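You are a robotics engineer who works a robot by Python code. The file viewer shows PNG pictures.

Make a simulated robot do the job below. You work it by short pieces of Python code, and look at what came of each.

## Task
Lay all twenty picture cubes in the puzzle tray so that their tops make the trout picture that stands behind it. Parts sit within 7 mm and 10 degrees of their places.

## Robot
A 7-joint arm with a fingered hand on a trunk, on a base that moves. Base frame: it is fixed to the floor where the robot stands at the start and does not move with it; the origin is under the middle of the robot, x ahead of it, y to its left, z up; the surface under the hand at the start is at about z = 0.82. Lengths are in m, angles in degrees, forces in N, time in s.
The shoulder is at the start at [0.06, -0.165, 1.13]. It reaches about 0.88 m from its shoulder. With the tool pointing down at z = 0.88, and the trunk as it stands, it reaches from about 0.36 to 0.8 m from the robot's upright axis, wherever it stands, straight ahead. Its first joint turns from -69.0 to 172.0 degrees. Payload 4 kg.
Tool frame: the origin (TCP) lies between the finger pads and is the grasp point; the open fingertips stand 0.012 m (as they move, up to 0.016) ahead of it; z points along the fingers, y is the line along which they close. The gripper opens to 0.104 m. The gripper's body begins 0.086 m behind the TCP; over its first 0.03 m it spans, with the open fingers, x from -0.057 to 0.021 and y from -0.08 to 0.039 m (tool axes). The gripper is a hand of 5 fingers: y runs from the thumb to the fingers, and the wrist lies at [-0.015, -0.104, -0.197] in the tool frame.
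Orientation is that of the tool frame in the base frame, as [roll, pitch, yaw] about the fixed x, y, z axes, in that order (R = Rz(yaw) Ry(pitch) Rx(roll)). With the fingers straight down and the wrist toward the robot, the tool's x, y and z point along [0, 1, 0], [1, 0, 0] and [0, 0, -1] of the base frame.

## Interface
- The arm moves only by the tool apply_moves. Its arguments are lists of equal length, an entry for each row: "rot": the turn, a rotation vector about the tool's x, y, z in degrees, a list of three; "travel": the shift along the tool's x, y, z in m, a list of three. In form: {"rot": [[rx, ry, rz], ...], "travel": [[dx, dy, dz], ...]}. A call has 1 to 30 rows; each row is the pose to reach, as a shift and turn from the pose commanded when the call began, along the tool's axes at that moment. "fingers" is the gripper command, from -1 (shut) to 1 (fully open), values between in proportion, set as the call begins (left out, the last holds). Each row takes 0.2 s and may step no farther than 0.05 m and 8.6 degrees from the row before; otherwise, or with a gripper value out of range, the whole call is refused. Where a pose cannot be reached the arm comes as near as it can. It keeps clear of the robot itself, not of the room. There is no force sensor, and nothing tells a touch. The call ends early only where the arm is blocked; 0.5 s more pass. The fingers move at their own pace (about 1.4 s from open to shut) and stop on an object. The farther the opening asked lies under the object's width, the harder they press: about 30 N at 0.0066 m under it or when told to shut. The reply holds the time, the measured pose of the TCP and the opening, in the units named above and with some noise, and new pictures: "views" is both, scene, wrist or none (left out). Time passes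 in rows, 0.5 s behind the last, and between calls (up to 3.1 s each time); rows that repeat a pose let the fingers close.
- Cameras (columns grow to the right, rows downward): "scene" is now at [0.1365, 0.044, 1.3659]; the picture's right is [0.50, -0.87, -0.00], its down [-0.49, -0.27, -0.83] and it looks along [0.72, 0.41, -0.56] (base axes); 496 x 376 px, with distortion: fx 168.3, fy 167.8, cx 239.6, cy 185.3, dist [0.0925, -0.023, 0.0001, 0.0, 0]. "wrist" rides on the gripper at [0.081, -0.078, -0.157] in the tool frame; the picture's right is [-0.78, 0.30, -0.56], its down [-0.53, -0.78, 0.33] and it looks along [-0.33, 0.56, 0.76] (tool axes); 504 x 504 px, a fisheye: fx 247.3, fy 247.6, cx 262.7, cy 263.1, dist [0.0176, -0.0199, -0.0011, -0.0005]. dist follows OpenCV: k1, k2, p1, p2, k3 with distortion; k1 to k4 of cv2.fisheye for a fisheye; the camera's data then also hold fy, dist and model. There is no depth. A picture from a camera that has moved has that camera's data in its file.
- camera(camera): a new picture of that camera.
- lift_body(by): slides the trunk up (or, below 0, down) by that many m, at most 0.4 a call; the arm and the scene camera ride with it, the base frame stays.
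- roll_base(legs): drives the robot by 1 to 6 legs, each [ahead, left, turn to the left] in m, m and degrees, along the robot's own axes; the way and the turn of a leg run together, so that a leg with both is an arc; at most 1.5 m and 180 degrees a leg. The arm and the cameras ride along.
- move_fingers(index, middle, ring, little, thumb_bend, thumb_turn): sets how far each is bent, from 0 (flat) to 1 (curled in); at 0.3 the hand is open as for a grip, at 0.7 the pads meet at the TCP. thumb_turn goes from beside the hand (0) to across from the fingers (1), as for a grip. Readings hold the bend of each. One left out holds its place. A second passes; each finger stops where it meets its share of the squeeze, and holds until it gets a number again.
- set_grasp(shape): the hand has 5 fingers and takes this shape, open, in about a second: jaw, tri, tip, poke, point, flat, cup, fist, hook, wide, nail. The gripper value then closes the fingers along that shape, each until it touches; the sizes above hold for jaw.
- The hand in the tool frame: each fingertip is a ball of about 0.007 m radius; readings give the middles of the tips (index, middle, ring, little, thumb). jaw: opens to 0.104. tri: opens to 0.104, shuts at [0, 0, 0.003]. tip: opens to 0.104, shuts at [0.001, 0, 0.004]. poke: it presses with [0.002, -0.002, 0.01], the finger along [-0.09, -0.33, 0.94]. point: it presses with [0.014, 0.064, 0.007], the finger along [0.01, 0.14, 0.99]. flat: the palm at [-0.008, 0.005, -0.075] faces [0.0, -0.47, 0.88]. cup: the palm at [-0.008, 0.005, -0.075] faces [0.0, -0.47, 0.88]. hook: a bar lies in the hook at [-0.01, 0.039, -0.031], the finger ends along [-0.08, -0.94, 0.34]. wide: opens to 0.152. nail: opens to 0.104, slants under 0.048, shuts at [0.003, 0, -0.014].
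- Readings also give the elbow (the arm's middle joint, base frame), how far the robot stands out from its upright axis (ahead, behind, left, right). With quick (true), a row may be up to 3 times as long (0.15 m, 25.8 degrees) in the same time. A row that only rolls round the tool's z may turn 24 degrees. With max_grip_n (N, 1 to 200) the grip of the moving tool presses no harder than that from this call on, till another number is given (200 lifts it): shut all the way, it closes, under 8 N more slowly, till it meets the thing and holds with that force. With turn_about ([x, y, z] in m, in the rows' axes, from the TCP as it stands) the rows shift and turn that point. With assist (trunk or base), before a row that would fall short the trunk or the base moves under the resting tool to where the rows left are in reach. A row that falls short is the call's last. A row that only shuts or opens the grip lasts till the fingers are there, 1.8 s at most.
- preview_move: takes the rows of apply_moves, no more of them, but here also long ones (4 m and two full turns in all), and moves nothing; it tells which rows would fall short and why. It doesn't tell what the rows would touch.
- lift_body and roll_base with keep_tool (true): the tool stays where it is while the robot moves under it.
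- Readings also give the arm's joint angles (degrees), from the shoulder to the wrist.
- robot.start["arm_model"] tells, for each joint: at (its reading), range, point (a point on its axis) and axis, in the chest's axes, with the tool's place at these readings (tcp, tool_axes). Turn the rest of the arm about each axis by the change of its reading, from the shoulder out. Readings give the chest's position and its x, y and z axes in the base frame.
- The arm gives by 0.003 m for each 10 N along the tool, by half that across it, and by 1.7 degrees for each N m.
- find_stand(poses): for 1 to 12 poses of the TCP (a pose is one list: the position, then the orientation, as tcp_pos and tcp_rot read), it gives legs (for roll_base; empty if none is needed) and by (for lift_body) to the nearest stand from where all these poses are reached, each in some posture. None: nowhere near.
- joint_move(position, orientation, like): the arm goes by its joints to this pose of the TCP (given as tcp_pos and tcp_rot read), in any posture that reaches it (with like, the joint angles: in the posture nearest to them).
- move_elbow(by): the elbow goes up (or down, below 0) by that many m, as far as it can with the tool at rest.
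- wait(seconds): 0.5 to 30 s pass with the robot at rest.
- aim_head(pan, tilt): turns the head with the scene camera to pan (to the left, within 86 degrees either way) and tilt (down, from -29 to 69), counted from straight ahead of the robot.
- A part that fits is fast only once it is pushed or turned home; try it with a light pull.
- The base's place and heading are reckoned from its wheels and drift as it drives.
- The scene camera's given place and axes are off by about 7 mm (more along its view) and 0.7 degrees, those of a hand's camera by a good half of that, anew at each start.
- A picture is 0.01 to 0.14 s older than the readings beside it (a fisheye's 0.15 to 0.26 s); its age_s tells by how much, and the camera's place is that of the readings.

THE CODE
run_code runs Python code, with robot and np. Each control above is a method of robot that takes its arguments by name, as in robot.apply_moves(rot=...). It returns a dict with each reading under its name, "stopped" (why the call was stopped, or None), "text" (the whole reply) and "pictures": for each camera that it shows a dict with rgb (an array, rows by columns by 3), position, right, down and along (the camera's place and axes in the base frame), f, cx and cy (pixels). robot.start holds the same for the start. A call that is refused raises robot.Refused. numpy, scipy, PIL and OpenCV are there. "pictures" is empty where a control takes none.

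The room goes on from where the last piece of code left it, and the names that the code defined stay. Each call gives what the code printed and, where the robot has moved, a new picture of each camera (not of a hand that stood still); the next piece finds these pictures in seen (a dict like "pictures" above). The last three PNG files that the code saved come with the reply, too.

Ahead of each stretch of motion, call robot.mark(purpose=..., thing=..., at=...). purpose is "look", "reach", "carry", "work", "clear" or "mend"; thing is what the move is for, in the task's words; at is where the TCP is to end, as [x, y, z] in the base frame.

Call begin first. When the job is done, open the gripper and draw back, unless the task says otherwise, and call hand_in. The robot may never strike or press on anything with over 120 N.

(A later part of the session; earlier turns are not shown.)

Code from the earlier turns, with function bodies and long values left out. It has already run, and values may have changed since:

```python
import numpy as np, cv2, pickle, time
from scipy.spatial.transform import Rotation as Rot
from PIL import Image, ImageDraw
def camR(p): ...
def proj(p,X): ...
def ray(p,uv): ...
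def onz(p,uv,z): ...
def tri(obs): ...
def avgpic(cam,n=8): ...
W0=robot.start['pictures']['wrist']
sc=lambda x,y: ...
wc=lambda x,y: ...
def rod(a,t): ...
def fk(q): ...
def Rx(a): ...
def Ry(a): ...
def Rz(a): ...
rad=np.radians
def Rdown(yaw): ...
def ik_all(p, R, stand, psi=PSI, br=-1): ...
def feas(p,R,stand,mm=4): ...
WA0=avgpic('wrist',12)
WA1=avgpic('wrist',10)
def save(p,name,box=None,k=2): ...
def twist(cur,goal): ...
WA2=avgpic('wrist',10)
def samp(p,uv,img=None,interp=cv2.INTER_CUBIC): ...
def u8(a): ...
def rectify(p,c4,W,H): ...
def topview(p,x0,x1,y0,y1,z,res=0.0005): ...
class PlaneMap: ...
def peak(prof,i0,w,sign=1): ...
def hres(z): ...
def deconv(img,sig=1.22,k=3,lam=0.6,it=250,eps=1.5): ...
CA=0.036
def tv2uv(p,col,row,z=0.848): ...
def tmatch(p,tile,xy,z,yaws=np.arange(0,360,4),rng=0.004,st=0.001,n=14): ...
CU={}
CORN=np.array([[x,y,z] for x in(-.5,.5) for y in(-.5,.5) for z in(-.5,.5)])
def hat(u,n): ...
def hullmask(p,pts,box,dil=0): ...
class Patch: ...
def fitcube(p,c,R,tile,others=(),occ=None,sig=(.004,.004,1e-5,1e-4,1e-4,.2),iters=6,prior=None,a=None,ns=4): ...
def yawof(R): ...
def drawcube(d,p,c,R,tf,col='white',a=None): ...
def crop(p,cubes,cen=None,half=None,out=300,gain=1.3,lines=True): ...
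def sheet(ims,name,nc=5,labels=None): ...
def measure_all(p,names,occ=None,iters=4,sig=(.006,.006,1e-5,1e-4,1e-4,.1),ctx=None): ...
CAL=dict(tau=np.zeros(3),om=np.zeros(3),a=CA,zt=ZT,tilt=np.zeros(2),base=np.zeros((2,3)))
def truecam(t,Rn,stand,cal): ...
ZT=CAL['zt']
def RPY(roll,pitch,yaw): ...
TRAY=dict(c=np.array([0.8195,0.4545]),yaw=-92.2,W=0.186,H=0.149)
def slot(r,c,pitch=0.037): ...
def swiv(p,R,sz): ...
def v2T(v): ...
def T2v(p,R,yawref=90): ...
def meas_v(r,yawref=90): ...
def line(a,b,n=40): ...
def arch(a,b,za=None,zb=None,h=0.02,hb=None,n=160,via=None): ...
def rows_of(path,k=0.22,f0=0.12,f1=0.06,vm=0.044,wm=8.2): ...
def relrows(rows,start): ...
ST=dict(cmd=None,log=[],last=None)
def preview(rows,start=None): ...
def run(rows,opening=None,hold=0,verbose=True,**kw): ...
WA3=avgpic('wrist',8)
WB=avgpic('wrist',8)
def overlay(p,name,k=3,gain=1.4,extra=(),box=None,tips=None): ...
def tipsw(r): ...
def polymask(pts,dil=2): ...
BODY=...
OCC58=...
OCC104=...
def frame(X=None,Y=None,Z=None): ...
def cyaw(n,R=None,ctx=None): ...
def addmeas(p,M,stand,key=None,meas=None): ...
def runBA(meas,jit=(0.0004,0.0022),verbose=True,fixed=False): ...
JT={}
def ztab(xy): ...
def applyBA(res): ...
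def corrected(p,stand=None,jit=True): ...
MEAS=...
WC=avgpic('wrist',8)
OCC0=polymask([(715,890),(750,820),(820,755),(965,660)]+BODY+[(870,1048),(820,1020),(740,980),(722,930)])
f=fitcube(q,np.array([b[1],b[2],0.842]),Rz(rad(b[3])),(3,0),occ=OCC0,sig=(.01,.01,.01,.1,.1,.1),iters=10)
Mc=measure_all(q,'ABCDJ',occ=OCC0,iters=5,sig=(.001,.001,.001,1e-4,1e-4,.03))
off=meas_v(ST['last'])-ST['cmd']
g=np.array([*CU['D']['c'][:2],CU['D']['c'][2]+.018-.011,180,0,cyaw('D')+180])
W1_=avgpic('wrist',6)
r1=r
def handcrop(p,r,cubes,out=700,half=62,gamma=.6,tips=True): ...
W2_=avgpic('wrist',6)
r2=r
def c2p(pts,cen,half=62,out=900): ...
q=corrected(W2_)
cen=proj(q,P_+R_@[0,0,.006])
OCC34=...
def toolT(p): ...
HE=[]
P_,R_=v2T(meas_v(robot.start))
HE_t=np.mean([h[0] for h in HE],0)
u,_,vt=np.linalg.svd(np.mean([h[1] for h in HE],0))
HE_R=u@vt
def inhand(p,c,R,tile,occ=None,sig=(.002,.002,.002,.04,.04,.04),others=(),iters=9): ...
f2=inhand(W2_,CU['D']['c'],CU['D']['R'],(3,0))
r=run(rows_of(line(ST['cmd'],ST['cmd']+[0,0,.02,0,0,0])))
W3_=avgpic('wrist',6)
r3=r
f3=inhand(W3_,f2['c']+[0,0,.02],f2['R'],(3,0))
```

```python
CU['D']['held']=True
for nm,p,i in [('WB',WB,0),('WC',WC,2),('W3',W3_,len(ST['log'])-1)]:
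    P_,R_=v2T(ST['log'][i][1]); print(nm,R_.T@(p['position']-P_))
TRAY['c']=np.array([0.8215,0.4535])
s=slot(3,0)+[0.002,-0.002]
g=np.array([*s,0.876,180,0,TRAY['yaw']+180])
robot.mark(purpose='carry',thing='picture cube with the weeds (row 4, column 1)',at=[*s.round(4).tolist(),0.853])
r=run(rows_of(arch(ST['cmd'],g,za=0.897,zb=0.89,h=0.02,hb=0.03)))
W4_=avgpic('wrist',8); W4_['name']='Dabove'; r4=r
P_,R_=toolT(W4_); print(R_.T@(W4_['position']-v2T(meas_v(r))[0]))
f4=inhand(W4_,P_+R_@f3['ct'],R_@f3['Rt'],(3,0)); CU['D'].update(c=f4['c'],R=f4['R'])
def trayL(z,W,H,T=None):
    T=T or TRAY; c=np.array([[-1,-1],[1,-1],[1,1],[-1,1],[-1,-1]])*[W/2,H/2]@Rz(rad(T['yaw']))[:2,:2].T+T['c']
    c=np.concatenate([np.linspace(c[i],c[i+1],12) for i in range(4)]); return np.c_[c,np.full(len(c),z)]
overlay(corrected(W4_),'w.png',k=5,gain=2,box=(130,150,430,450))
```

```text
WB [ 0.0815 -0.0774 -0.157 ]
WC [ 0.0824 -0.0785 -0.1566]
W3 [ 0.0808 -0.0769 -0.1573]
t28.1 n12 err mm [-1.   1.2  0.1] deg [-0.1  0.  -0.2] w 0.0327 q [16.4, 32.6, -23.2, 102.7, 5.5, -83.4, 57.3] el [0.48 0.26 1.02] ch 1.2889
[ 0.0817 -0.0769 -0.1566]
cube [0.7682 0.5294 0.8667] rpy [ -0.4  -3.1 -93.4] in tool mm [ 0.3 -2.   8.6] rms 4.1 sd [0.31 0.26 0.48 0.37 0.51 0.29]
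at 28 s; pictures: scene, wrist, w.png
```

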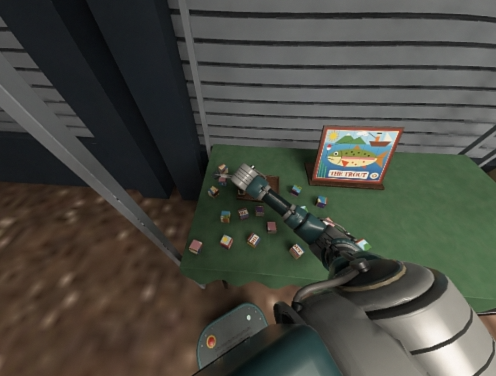

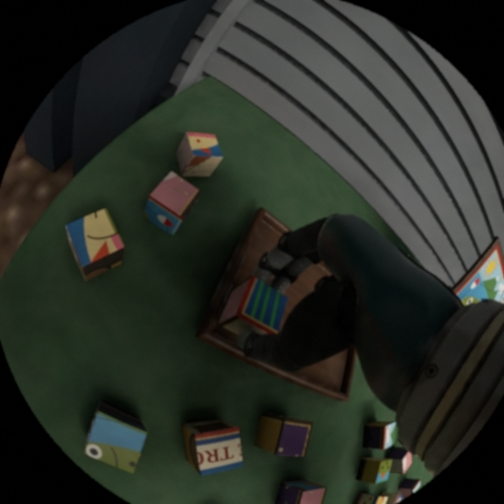

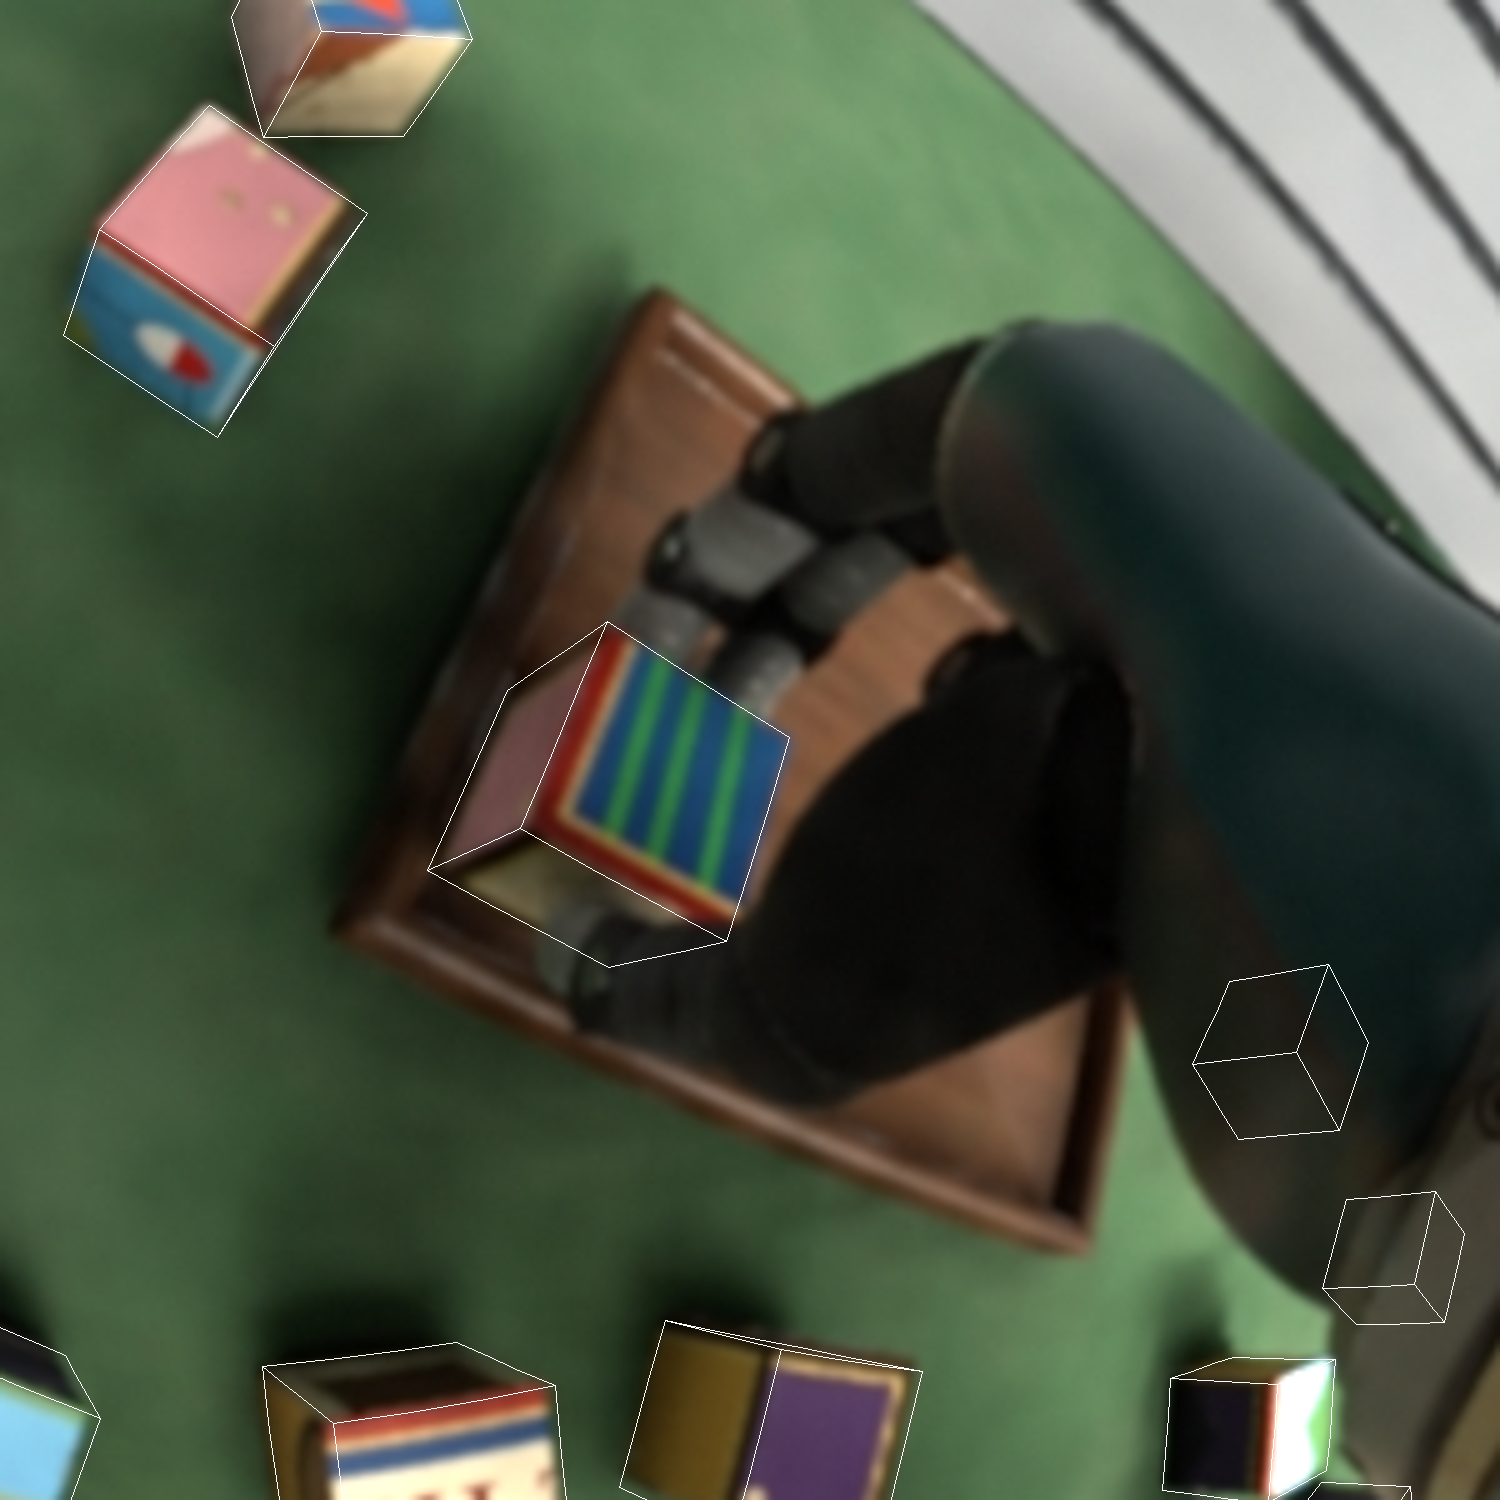

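```python
def onTable(): return [n for n,v in CU.items() if not v.get('held')]
def register(p,names,occ,verbose=True,iters=5,sig=(.0012,.0012,.0012,1e-4,1e-4,.03),reps=1):
    global MEAS
    for rep in range(reps):
        MEAS=[m for m in MEAS if m['pid']!=p['name']]
        q=corrected(p); M=measure_all(q,names,occ=occ,iters=iters,sig=sig); M={n:f for n,f in M.items() if f['vis']>.45}
        addmeas(q,M,2); applyBA(runBA(MEAS,jit=(.0007,.002),verbose=verbose and rep==reps-1))
    if verbose: print(p['name'],''.join(M),'jit',np.round(JT.get(p['name'],np.zeros(6))*1e3,1))
    return M
register(W1_,'ABCJK',OCC58,verbose=False); register(W3_,'ABCJK',OCC34,verbose=False); register(W2_,'ABCJK',OCC34,verbose=False)
_=register(W4_,'ABCEFGHNO',OCC34,reps=2)
for p,i in [(WB,0),(WC,2),(W1_,3),(W2_,4),(W3_,5),(W4_,6)]:
    v=T2v(*toolT(p)); c_,m_=ST['log'][i][:2]; print(p['name'],'vis-cmd',np.round((v-c_)*[1e3,1e3,1e3,1,1,1],2),'vis-read',np.round((v-m_)*[1e3,1e3,1e3,1,1,1],2))
def traylabels(o,d,T):
    Q=Rz(rad(T['yaw'])); o=(o-[*T['c'],0])@Q; d=d@Q; W,H,t,zr,zf=T['W']/2,T['H']/2,T['t'],T['zr'],T['zf']; z0=ztab(T['c'])
    at=lambda z:o[:2]+d[...,:2]*((z-o[2])/np.minimum(d[...,2],-1e-3))[...,None]
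    A,F=at(zr),at(zf); lab=np.zeros(d.shape[:2],np.int8)
    ino=(np.abs(A[...,0])<W+t)&(np.abs(A[...,1])<H+t); ini=(np.abs(A[...,0])<W)&(np.abs(A[...,1])<H); flo=(np.abs(F[...,0])<W)&(np.abs(F[...,1])<H)
    for ax,(hw,ho) in enumerate([(W+t,H+t),(H+t,W+t)]):
        if abs(o[ax])>hw:
            tt=(np.sign(o[ax])*hw-o[ax])/(d[...,ax]+1e-9); z=o[2]+tt*d[...,2]; u=o[1-ax]+tt*d[...,1-ax]
            lab[(tt>0)&(z>z0)&(z<zr)&(np.abs(u)<ho)]=1+ax
    ex=np.abs(A[...,0])-W>np.abs(A[...,1])-H
    lab[ino&~ini]=np.where(ex,3+(A[...,0]>0),5+(A[...,1]>0))[ino&~ini]
    ex=np.abs(F[...,0])-W>np.abs(F[...,1])-H
    lab[ini&~flo]=np.where(ex,7+(F[...,0]>0),9+(F[...,1]>0))[ini&~flo]; lab[ini&flo]=11
    return lab
class TrayView:
    def __init__(s,p,occ,T,cubes):
        s.p=p=corrected(p); pts=np.r_[trayL(T['zr'],T['W']+2*T['t'],T['H']+2*T['t'],T),trayL(ztab(T['c']),T['W']+2*T['t'],T['H']+2*T['t'],T)]
        uv=proj(p,pts); b=np.clip(np.array([*np.floor(uv.min(0))-9,*np.ceil(uv.max(0))+9]).astype(int),0,504); s.b=b; k=3
        G=np.stack(np.meshgrid((np.arange((b[2]-b[0])*k)+.5)/k-.5+b[0],(np.arange((b[3]-b[1])*k)+.5)/k-.5+b[1]),-1); s.d=ray(p,G).astype(np.float32)
        m=hullmask(p,pts,b,5)&~occ[b[1]:b[3],b[0]:b[2]]&~hullmask(p,trayL(T['zf'],T['W']-.03,T['H']-.03,T),b)
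        for c,R in cubes: m&=~hullmask(p,c+CORN*CA@R.T,b,3)
        s.m=m; s.I=p['rgb'][b[1]:b[3],b[0]:b[2]][m]; g=G[1::3,1::3][m]; n=5
        s.Bs=(hat((g[:,0]-b[0])/(b[2]-b[0]),n)[:,:,None]*hat((g[:,1]-b[1])/(b[3]-b[1]),n)[:,None,:]).reshape(len(g),-1)
    def res(s,T):
        lab=traylabels(s.p['position'],s.d,T); A=[]
        for l in range(12):
            a=(lab==l)
            if not a.any(): continue
            a=cv2.GaussianBlur(a.astype(np.float32),(0,0),4.0)[1::3,1::3][s.m]; B=a[:,None]*s.Bs; A.append(B[:,B.sum(0)>1.])
        A=np.concatenate(A,1); co=np.linalg.solve(A.T@A+1e-3*np.eye(A.shape[1]),A.T@s.I); return (A@co-s.I).ravel()
TRAY.update(t=0.007,zr=ZT+.013,zf=ZT+.005)
KEYS=['cx','cy','yaw','W','H','t','zr','zf']
def mkT(x): return dict(c=np.array(x[:2]),yaw=x[2],W=x[3],H=x[4],t=x[5],zr=x[6],zf=x[7])
oth=[(v['c'],v['R']) for n,v in CU.items() if n!='D']
x=np.array([*TRAY['c'],TRAY['yaw'],TRAY['W'],TRAY['H'],TRAY['t'],CAL['zt']+.013,CAL['zt']+.005]); t0=time.time()
for it in range(7):
    if it in(0,3): TV=[TrayView(p,oc,mkT(x),oth+([(f4['c'],f4['R'])] if p is W4_ else [])) for p,oc in [(WA1,OCC104),(WA3,OCC104),(W1_,OCC58),(WC,OCC0),(W4_,OCC34)]]
    F=lambda x:np.concatenate([v.res(mkT(x)) for v in TV]); r0=F(x); hs=[4e-4,4e-4,.2,8e-4,8e-4,4e-4,5e-4,6e-4]
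    J=np.stack([(F(x+np.eye(8)[j]*hs[j])-r0)/hs[j] for j in range(8)],1); w=1/(1+(r0/6)**2)
    dx=-np.linalg.solve(J.T@(J*w[:,None]),J.T@(w*r0)); x=x+dx*1.2; print(x,r0.std(),time.time()-t0)
TRAY=mkT(x)
overlay(corrected(W4_),'w.png',k=7,gain=2.2,box=(180,195,380,415),extra=[trayL(TRAY['zr'],TRAY['W'],TRAY['H']),trayL(TRAY['zf'],TRAY['W'],TRAY['H']),trayL(TRAY['zr'],TRAY['W']+2*TRAY['t'],TRAY['H']+2*TRAY['t'])])
```

```text
tau mm [2.03 2.72 0.44] [1.85 1.32 2.34] om deg [ 0.13  0.13 -0.06] [0.11 0.09 0.13] med res 4.0
a 36.15(0.07) zt 822.5(3.1) floor 4.0(5.0) tilt [-0.0004 -0.0001] jit rms [0.39 0.45 0.88 0.86 1.13 0.45]
bad [('A2', 'K', np.float64(10.5)), ('A3', 'H', np.float64(8.8)), ('A3', 'K', np.float64(14.4)), ('Dpre', 'K', np.float64(16.2)), ('Dopen', 'K', np.float64(10.9)), ('Dlift', 'K', np.float64(17.3)), ('Dclosed', 'K', np.float64(9.5)), ('Dabove', 'F', np.float64(9.4)), ('Dabove', 'G', np.float64(9.5)), ('Dabove', 'N', np.float64(8.4))]
Dabove ABCEFGHNO jit [ 0.4 -1.   0.4 -1.4 -0.7  0.4]
Dpre vis-cmd [-0.87 -0.68  1.38 -0.21  0.06  0.15] vis-read [-0.03  0.33 -0.82 -0.11  0.06  0.03]
Dgrip vis-cmd [ 0.03 -0.18 -0.   -0.18  0.03  0.24] vis-read [-0.69  0.71 -0.86 -0.08  0.03 -0.04]
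Dopen vis-cmd [-1.51  0.46  1.96 -0.05 -0.08 -0.07] vis-read [-0.12  0.11  2.13  0.05  0.02 -0.03]
Dclosed vis-cmd [-1.24  0.27 -0.19 -0.06 -0.11 -0.08] vis-read [-0.05 -0.38  0.07  0.04 -0.01 -0.05]
Dlift vis-cmd [-1.96  1.81 -1.78 -0.   -0.17 -0.1 ] vis-read [-0.07 -0.34 -1.62  0.1  -0.07 -0.06]
Dabove vis-cmd [-0.39  0.42 -0.35 -0.15  0.09 -0.03] vis-read [ 0.59 -0.8  -0.45 -0.05  0.09  0.17]
[  0.8214   0.4532 -92.3205   0.1867   0.1491   0.0071   0.8358   0.828 ] 3.2108722105920933 3.476177453994751
[  0.8214   0.4528 -92.357    0.1874   0.1491   0.0073   0.836    0.8284] 3.074445031512243 5.720282077789307
[  0.8213   0.4524 -92.4415   0.1881   0.1492   0.0074   0.8363   0.8287] 2.9834513046182796 7.998898983001709
[  0.8213   0.452  -92.5602   0.1894   0.1499   0.0072   0.8365   0.8284] 2.9594511813903526 11.519822120666504
[  0.8214   0.4516 -92.5484   0.1902   0.1504   0.0072   0.8365   0.8286] 2.9073374025484515 13.8603835105896
[  0.8214   0.4513 -92.5751   0.1908   0.1507   0.0071   0.8365   0.8287] 2.847628364916854 16.190420150756836
[  0.8215   0.4512 -92.5854   0.1908   0.1507   0.0072   0.8366   0.8287] 2.8437691649799866 18.58361005783081
at 28 s; pictures: w.png
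```

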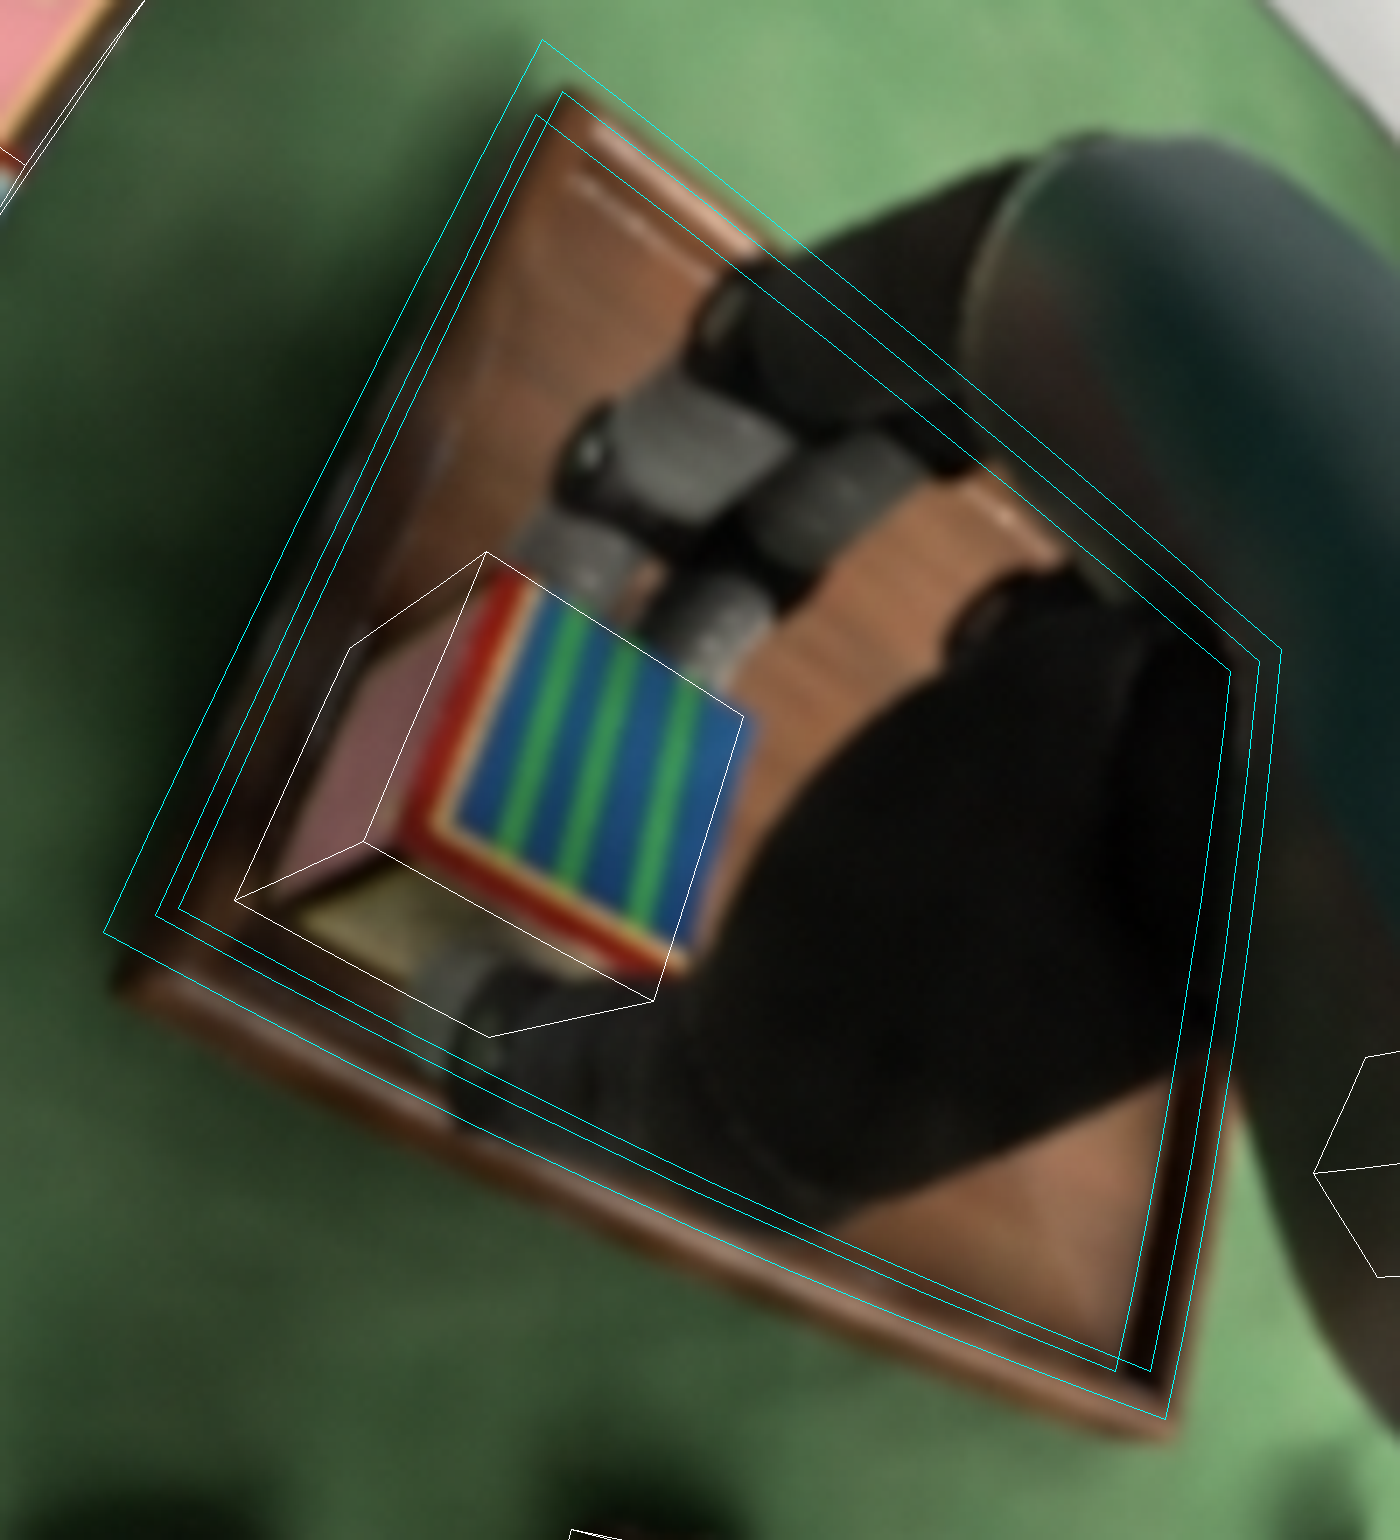

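```python
def trayview(p,z,T=None,res=0.0003,gain=2.2,hw=.115,hh=.095,cubes=()):
    T=T or TRAY; q=corrected(p); U,V=np.meshgrid(np.arange(-hw,hw,res),np.arange(hh,-hh,-res)); Q=Rz(rad(T['yaw']))[:2,:2]
    XY=np.stack([U,V],-1)@Q.T+T['c']; a=samp(q,proj(q,np.concatenate([XY,np.full(U.shape+(1,),z)],-1)))
    im=Image.fromarray(u8((np.clip(a,0,255)/255)**.7*160*gain)); d=ImageDraw.Draw(im)
    for w,h in [(T['W']/2,T['H']/2),(T['W']/2+T['t'],T['H']/2+T['t'])]:
        d.rectangle([(hw-w)/res,(hh-h)/res,(hw+w)/res,(hh+h)/res],outline='cyan')
    for c,R in cubes:
        pts=((c+np.array([[-1,-1,1],[1,-1,1],[1,1,1],[-1,1,1],[-1,-1,1]])*CA/2@R.T)[:,:2]-T['c'])@Q
        d.line([((hw+u)/res,(hh-v)/res) for u,v in pts],fill='white')
    return im
sheet([trayview(p,TRAY['zr']) for p in (WA1,WA3,W3_,W4_)],'a.png',nc=2)
```

```text
at 28 s; pictures: a.png
```

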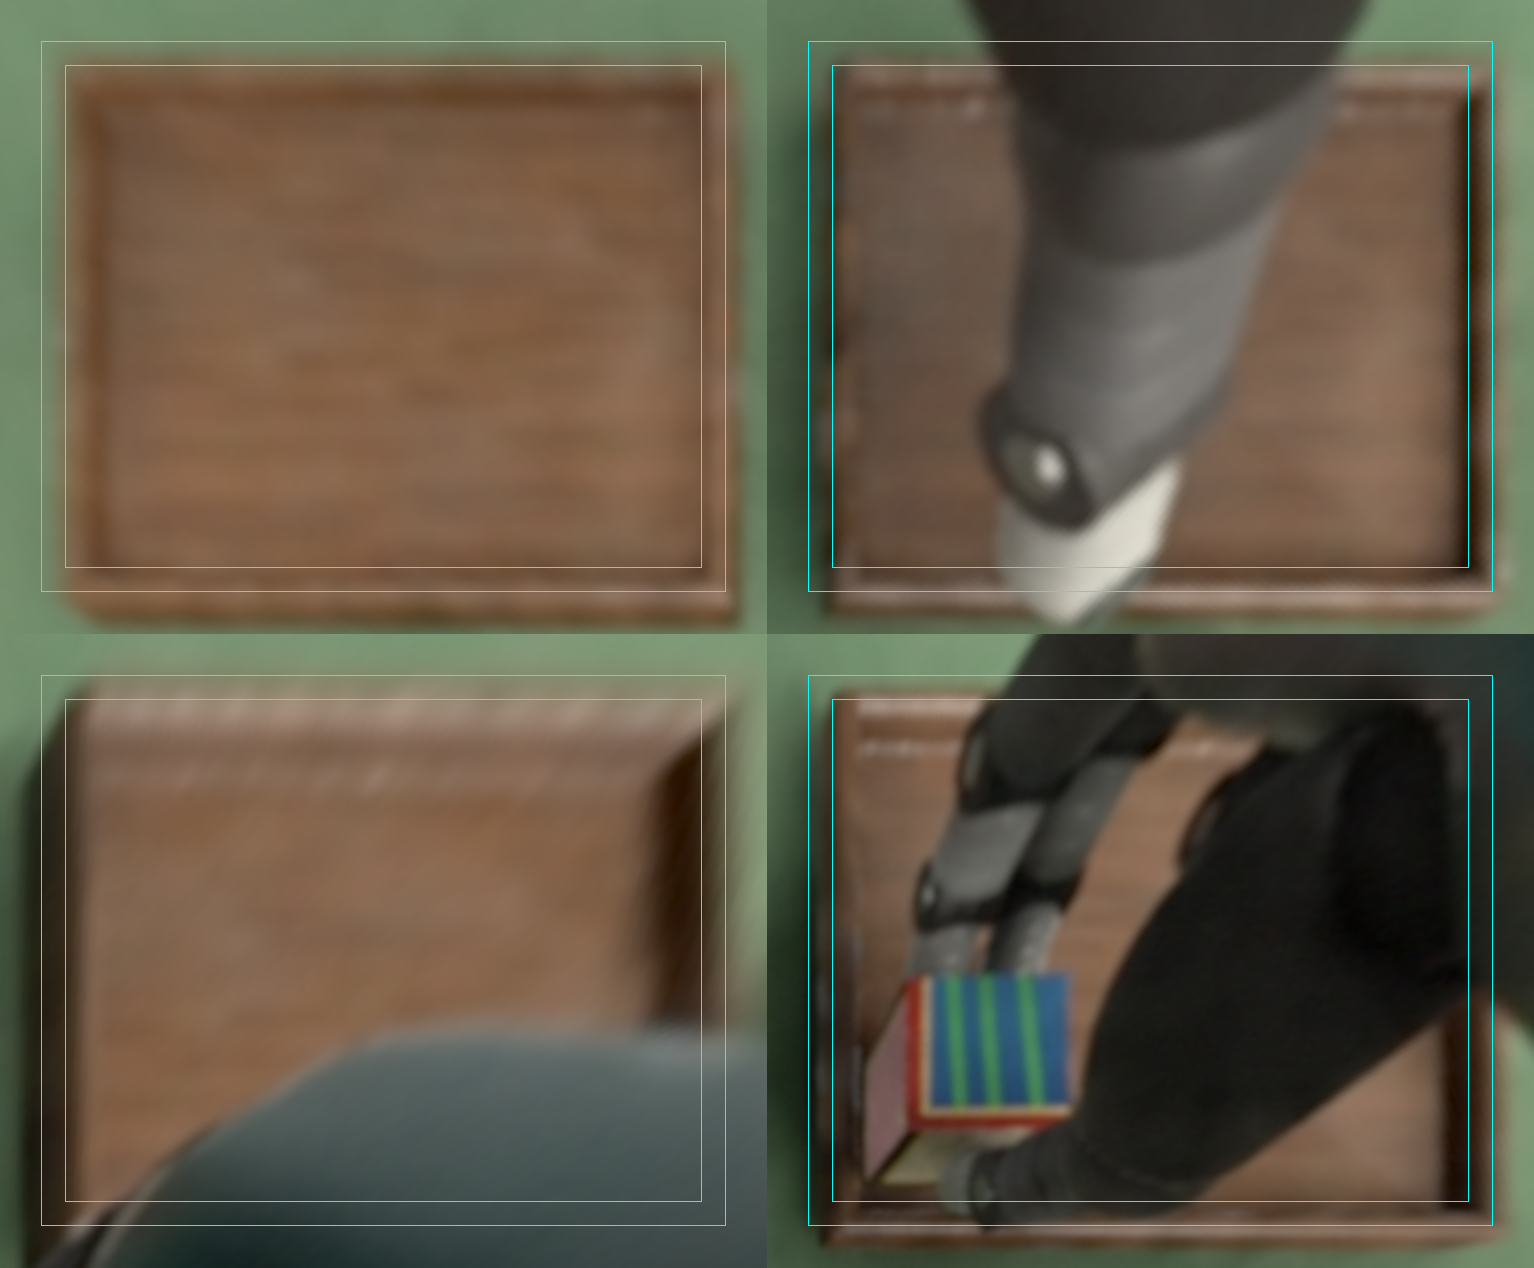

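```python
Q=Rz(rad(TRAY['yaw']))[:2,:2]
x=np.array([*(TRAY['c']+Q@[.005,-.005]),-92.4,.188,.150,.007,TRAY['zr'],TRAY['zf']])
for it in range(8):
    if it in(0,4): TV=[TrayView(p,oc,mkT(x),oth+([(f4['c'],f4['R'])] if p is W4_ else [])) for p,oc in [(WA1,OCC104),(WA3,OCC104),(W1_,OCC58),(WC,OCC0),(W4_,OCC34)]]
    r0=F(x); J=np.stack([(F(x+np.eye(8)[j]*hs[j])-r0)/hs[j] for j in range(8)],1); w=1/(1+(r0/6)**2)
    dx=-np.linalg.solve(J.T@(J*w[:,None]),J.T@(w*r0)); x=x+dx*1.2; print(x,r0.std())
TRAY=mkT(x)
sheet([trayview(p,TRAY['zr']) for p in (WA1,WA3,W3_,W4_)],'a.png',nc=2)
overlay(corrected(W4_),'w.png',k=7,gain=2.6,box=(180,195,380,415),extra=[trayL(TRAY['zr'],TRAY['W'],TRAY['H']),trayL(TRAY['zf'],TRAY['W'],TRAY['H']),trayL(TRAY['zr'],TRAY['W']+2*TRAY['t'],TRAY['H']+2*TRAY['t'])])
```

```text
[  0.8164   0.4468 -92.4307   0.1894   0.1512   0.0062   0.8368   0.8268] 2.566358641924709
[  0.8167   0.4468 -92.4205   0.1905   0.152    0.0057   0.8366   0.8256] 2.4356242511523143
[  0.8166   0.4469 -92.4424   0.1914   0.1525   0.0051   0.8368   0.8252] 2.399577954801859
[  0.8166   0.447  -92.4654   0.1922   0.1524   0.0049   0.8369   0.8251] 2.3810741583336177
[  0.8165   0.4471 -92.4867   0.1923   0.1523   0.0049   0.837    0.8253] 2.3773843957277934
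[  0.8165   0.4472 -92.4999   0.1925   0.1523   0.0048   0.8369   0.8253] 2.3756738501835812
[  0.8164   0.4472 -92.506    0.1928   0.1522   0.0048   0.837    0.8251] 2.3714056122855403
[  0.8164   0.4474 -92.492    0.1927   0.1522   0.0048   0.8371   0.8254] 2.378617494202917
at 28 s; pictures: a.png, w.png
```

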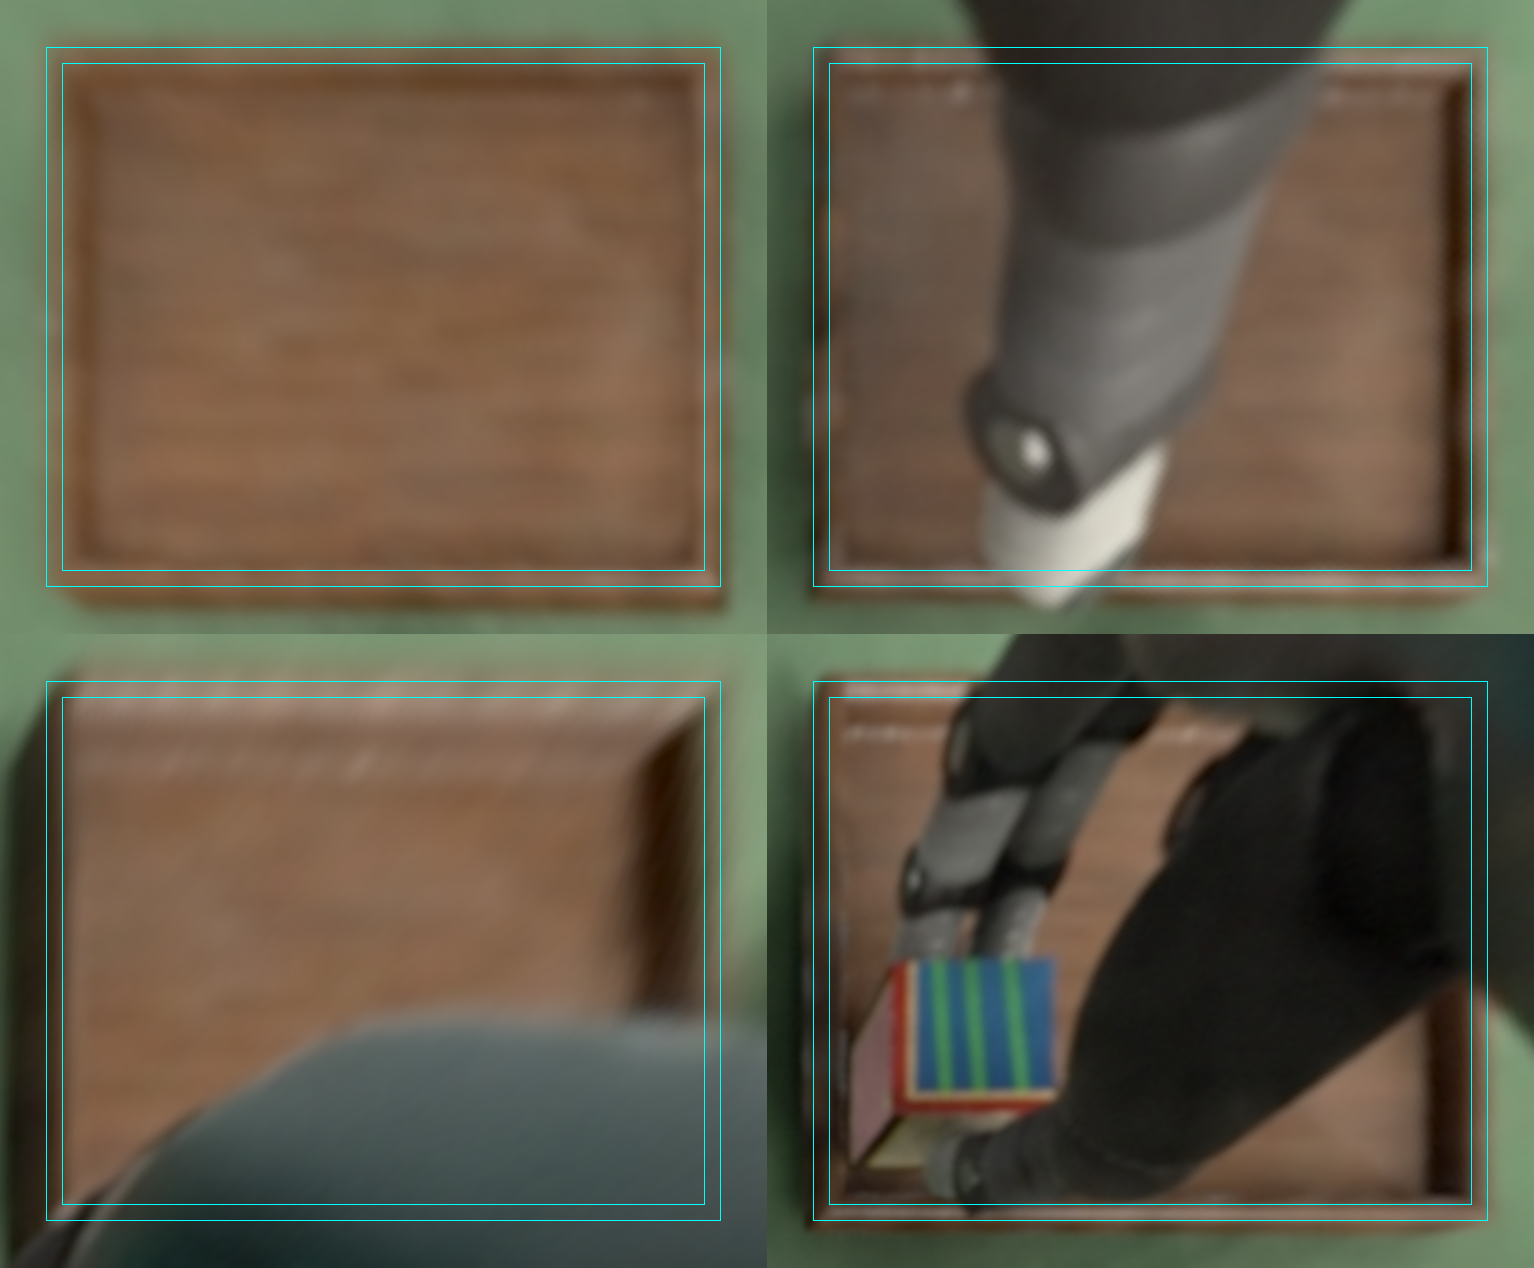

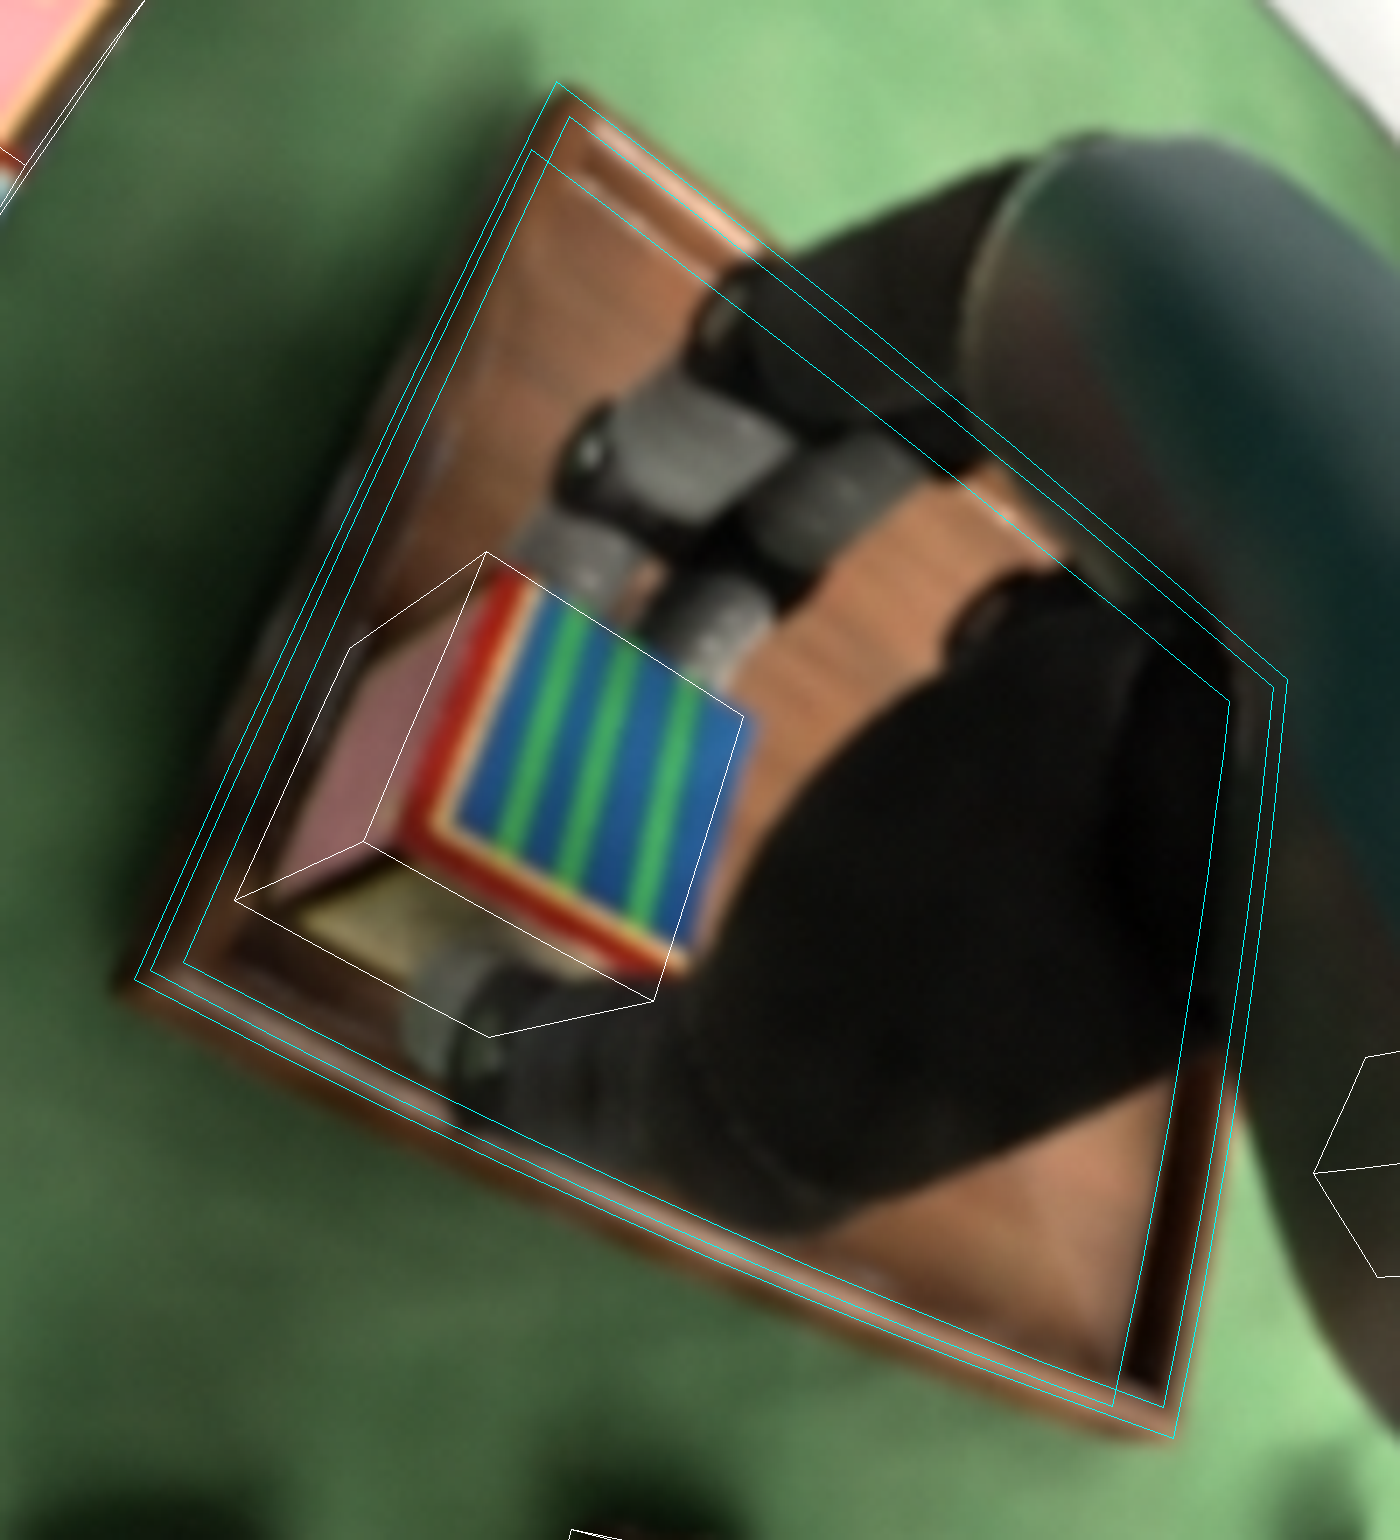

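```python
_lin0=Patch.lin
def _lin(s,c,R,w=None):
    if not hasattr(s,'w0'):
        s.w0=np.full(s.m.sum(),WEDGE if s.tile else 0.3)
        if s.tile and 0 in s.faces:
            al=[a for i,U,V,a in s.geo(c,R) if i==0][0]; ins=s.down(al[...,None].repeat(2,-1))[:,0]
            s.w0=WEDGE+(1-WEDGE)*np.clip((ins-.85)/.13,0,1)
    B,tex=s.basis(c,R); Bd=s.down(B).astype(float); I=s.I[s.m].astype(float)
    Td=None if tex is None else s.down(tex.reshape(tex.shape[:2]+(9,))).reshape(-1,3,3)
    As=[Bd if Td is None else np.c_[Bd,Td[:,ch]] for ch in range(3)]
    w0=s.w0*np.where(I.max(1)>248,.3,1)
    if w is None: w=w0
    for it in range(3):
        co=[];Ni=[]
        for ch in range(3):
            Aw=As[ch]*w[:,None]; N=np.linalg.inv(Aw.T@As[ch]+1e-4*np.eye(Aw.shape[1])); Ni.append(N); co.append(N@(Aw.T@I[:,ch]))
        co=np.array(co).T; r=np.stack([As[ch]@co[:,ch] for ch in range(3)],1)-I
        e=np.sqrt((r**2).mean(1))
        if it<2: w=w0/(1+(e/14)**2)
    M0=s.render(c,R,co); J=[]
    for j in range(6):
        d=np.zeros(3); d[j%3]=1
        if j<3: h=1e-4; M=s.render(c+d*h,R,co)
        else: h=4e-3; M=s.render(c,Rot.from_rotvec(d*h).as_matrix()@R,co)
        J.append((M-M0)/h)
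    J=np.stack(J,-1); H=np.zeros((6,6)); g=np.zeros(6)
    for ch in range(3):
        Jc=J[:,ch]; Jp=Jc-As[ch]@(Ni[ch]@((As[ch]*w[:,None]).T@Jc)); H+=Jp.T@(Jp*w[:,None]); g+=Jp.T@(w*r[:,ch])
    s.r=r; s.co=co; s.rms=np.sqrt((w*e**2).sum()/w.sum()); s.cost=np.log1p((e/14)**2).mean()
    sc2=max(s.rms,4)**2*(25 if s.fish else 8)
    return H/sc2,g/sc2,w
Patch.lin=_lin; WEDGE=0.06
CU['D'].update(held=False); Dsave=dict(CU['D'])
for p,rr in [(WC,0),(W1_,0),(W2_,0),(W3_,0),(W4_,0)]: p['stand']=2
cuD=runBA(MEAS,verbose=False)[1]
def setD(k): CU['D'].update(c=np.array([*cuD[k][:2],ztab(cuD[k])+CA/2]),R=Rz(cuD[k][2]),key=k)
SETS=[(WA0,'LMNOPQRT',OCC104,'D'),(WA1,'ABCEFGHILMNOPQRS',OCC104,'D'),(WA2,'ABCDEFGHIJKLMN',OCC104,'D'),(WA3,'ABCDEFGHIJKLMN',OCC104,'D'),(WB,'ABCDIJ',OCC58,'D'),(WC,'ABCDJ',OCC0,'D2'),(W1_,'ABCDJ',OCC58,'D2'),(W2_,'ABCJ',OCC34,'D2'),(W3_,'ABCJ',OCC34,'D2'),(W4_,'ABCEFGHNO',OCC34,'D2')]
for rep in range(2):
    MEAS=[]
    for p,ns_,oc,k in SETS:
        setD(k); q=corrected(p); M=measure_all(q,ns_,occ=oc,iters=3,sig=(.001,.001,.001,1e-4,1e-4,.03)); addmeas(q,M,p['stand'])
    res=runBA(MEAS,jit=(.0007,.002)); applyBA(res); cuD=res[1]
CU['D']=Dsave; CU['D']['held']=True
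for p,i in [(WB,0),(WC,2),(W1_,3),(W2_,4),(W3_,5),(W4_,6)]:
    v=T2v(*toolT(p)); c_,m_=ST['log'][i][:2]; print(p['name'],'vis-cmd',np.round((v-c_)*[1e3,1e3,1e3,1,1,1],2),'vis-read',np.round((v-m_)*[1e3,1e3,1e3,1,1,1],2))
for p in (W2_,W3_,W4_):
    P_,R_=toolT(p); f=inhand(p,P_+R_@[0,0,.009],R_@f3['Rt'],(3,0),sig=(.004,.004,.004,.06,.06,.06),iters=12)
```

```text
tau mm [1.95 2.44 0.47] [1.87 1.34 2.34] om deg [ 0.17  0.13 -0.04] [0.11 0.1  0.13] med res 1.9
a 36.18(0.08) zt 822.7(3.1) floor 4.0(5.0) tilt [-0.0007  0.0007] jit rms [0.36 0.39 0.87 1.07 1.06 0.41]
bad []
tau mm [1.91 2.44 0.45] [1.87 1.34 2.34] om deg [ 0.18  0.13 -0.04] [0.11 0.1  0.13] med res 1.9
a 36.20(0.08) zt 822.8(3.1) floor 4.0(5.0) tilt [-0.001   0.0005] jit rms [0.36 0.4  0.87 1.04 1.01 0.42]
bad []
Dpre vis-cmd [-0.67 -0.59  1.36 -0.17  0.09  0.1 ] vis-read [ 0.17  0.42 -0.84 -0.07  0.09 -0.02]
Dgrip vis-cmd [-0.05 -0.2   0.11 -0.14 -0.01  0.25] vis-read [-0.78  0.69 -0.74 -0.04 -0.01 -0.02]
Dopen vis-cmd [-1.56  0.3   1.84 -0.1  -0.09 -0.02] vis-read [-0.17 -0.06  2.    0.    0.01  0.02]
Dclosed vis-cmd [-1.26  0.24 -0.21 -0.07 -0.15 -0.06] vis-read [-0.07 -0.41  0.05  0.03 -0.05 -0.02]
Dlift vis-cmd [-1.86  1.75 -1.93 -0.03 -0.18 -0.07] vis-read [ 0.03 -0.4  -1.77  0.07 -0.08 -0.03]
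Dabove vis-cmd [-0.6   0.63 -0.36 -0.22  0.16 -0.04] vis-read [ 0.38 -0.59 -0.46 -0.12  0.16  0.16]
cube [0.5875 0.6565 0.8435] rpy [  -2.6   -0.1 -108.6] in tool mm [ 1.6 -3.3  4.4] rms 3.9 sd [0.52 0.47 0.66 0.64 1.17 0.54]
cube [0.5867 0.6574 0.8598] rpy [  -0.2    0.4 -107.7] in tool mm [ 1.  -3.3  6.5] rms 3.6 sd [0.55 0.51 0.74 0.68 1.2  0.59]
cube [0.766  0.5308 0.8713] rpy [ -2.2  -2.3 -93.9] in tool mm [ 2.5 -4.4  4.4] rms 4.9 sd [0.55 0.4  0.62 0.61 1.08 0.56]
at 28 s; pictures: none, as the robot has not moved
```

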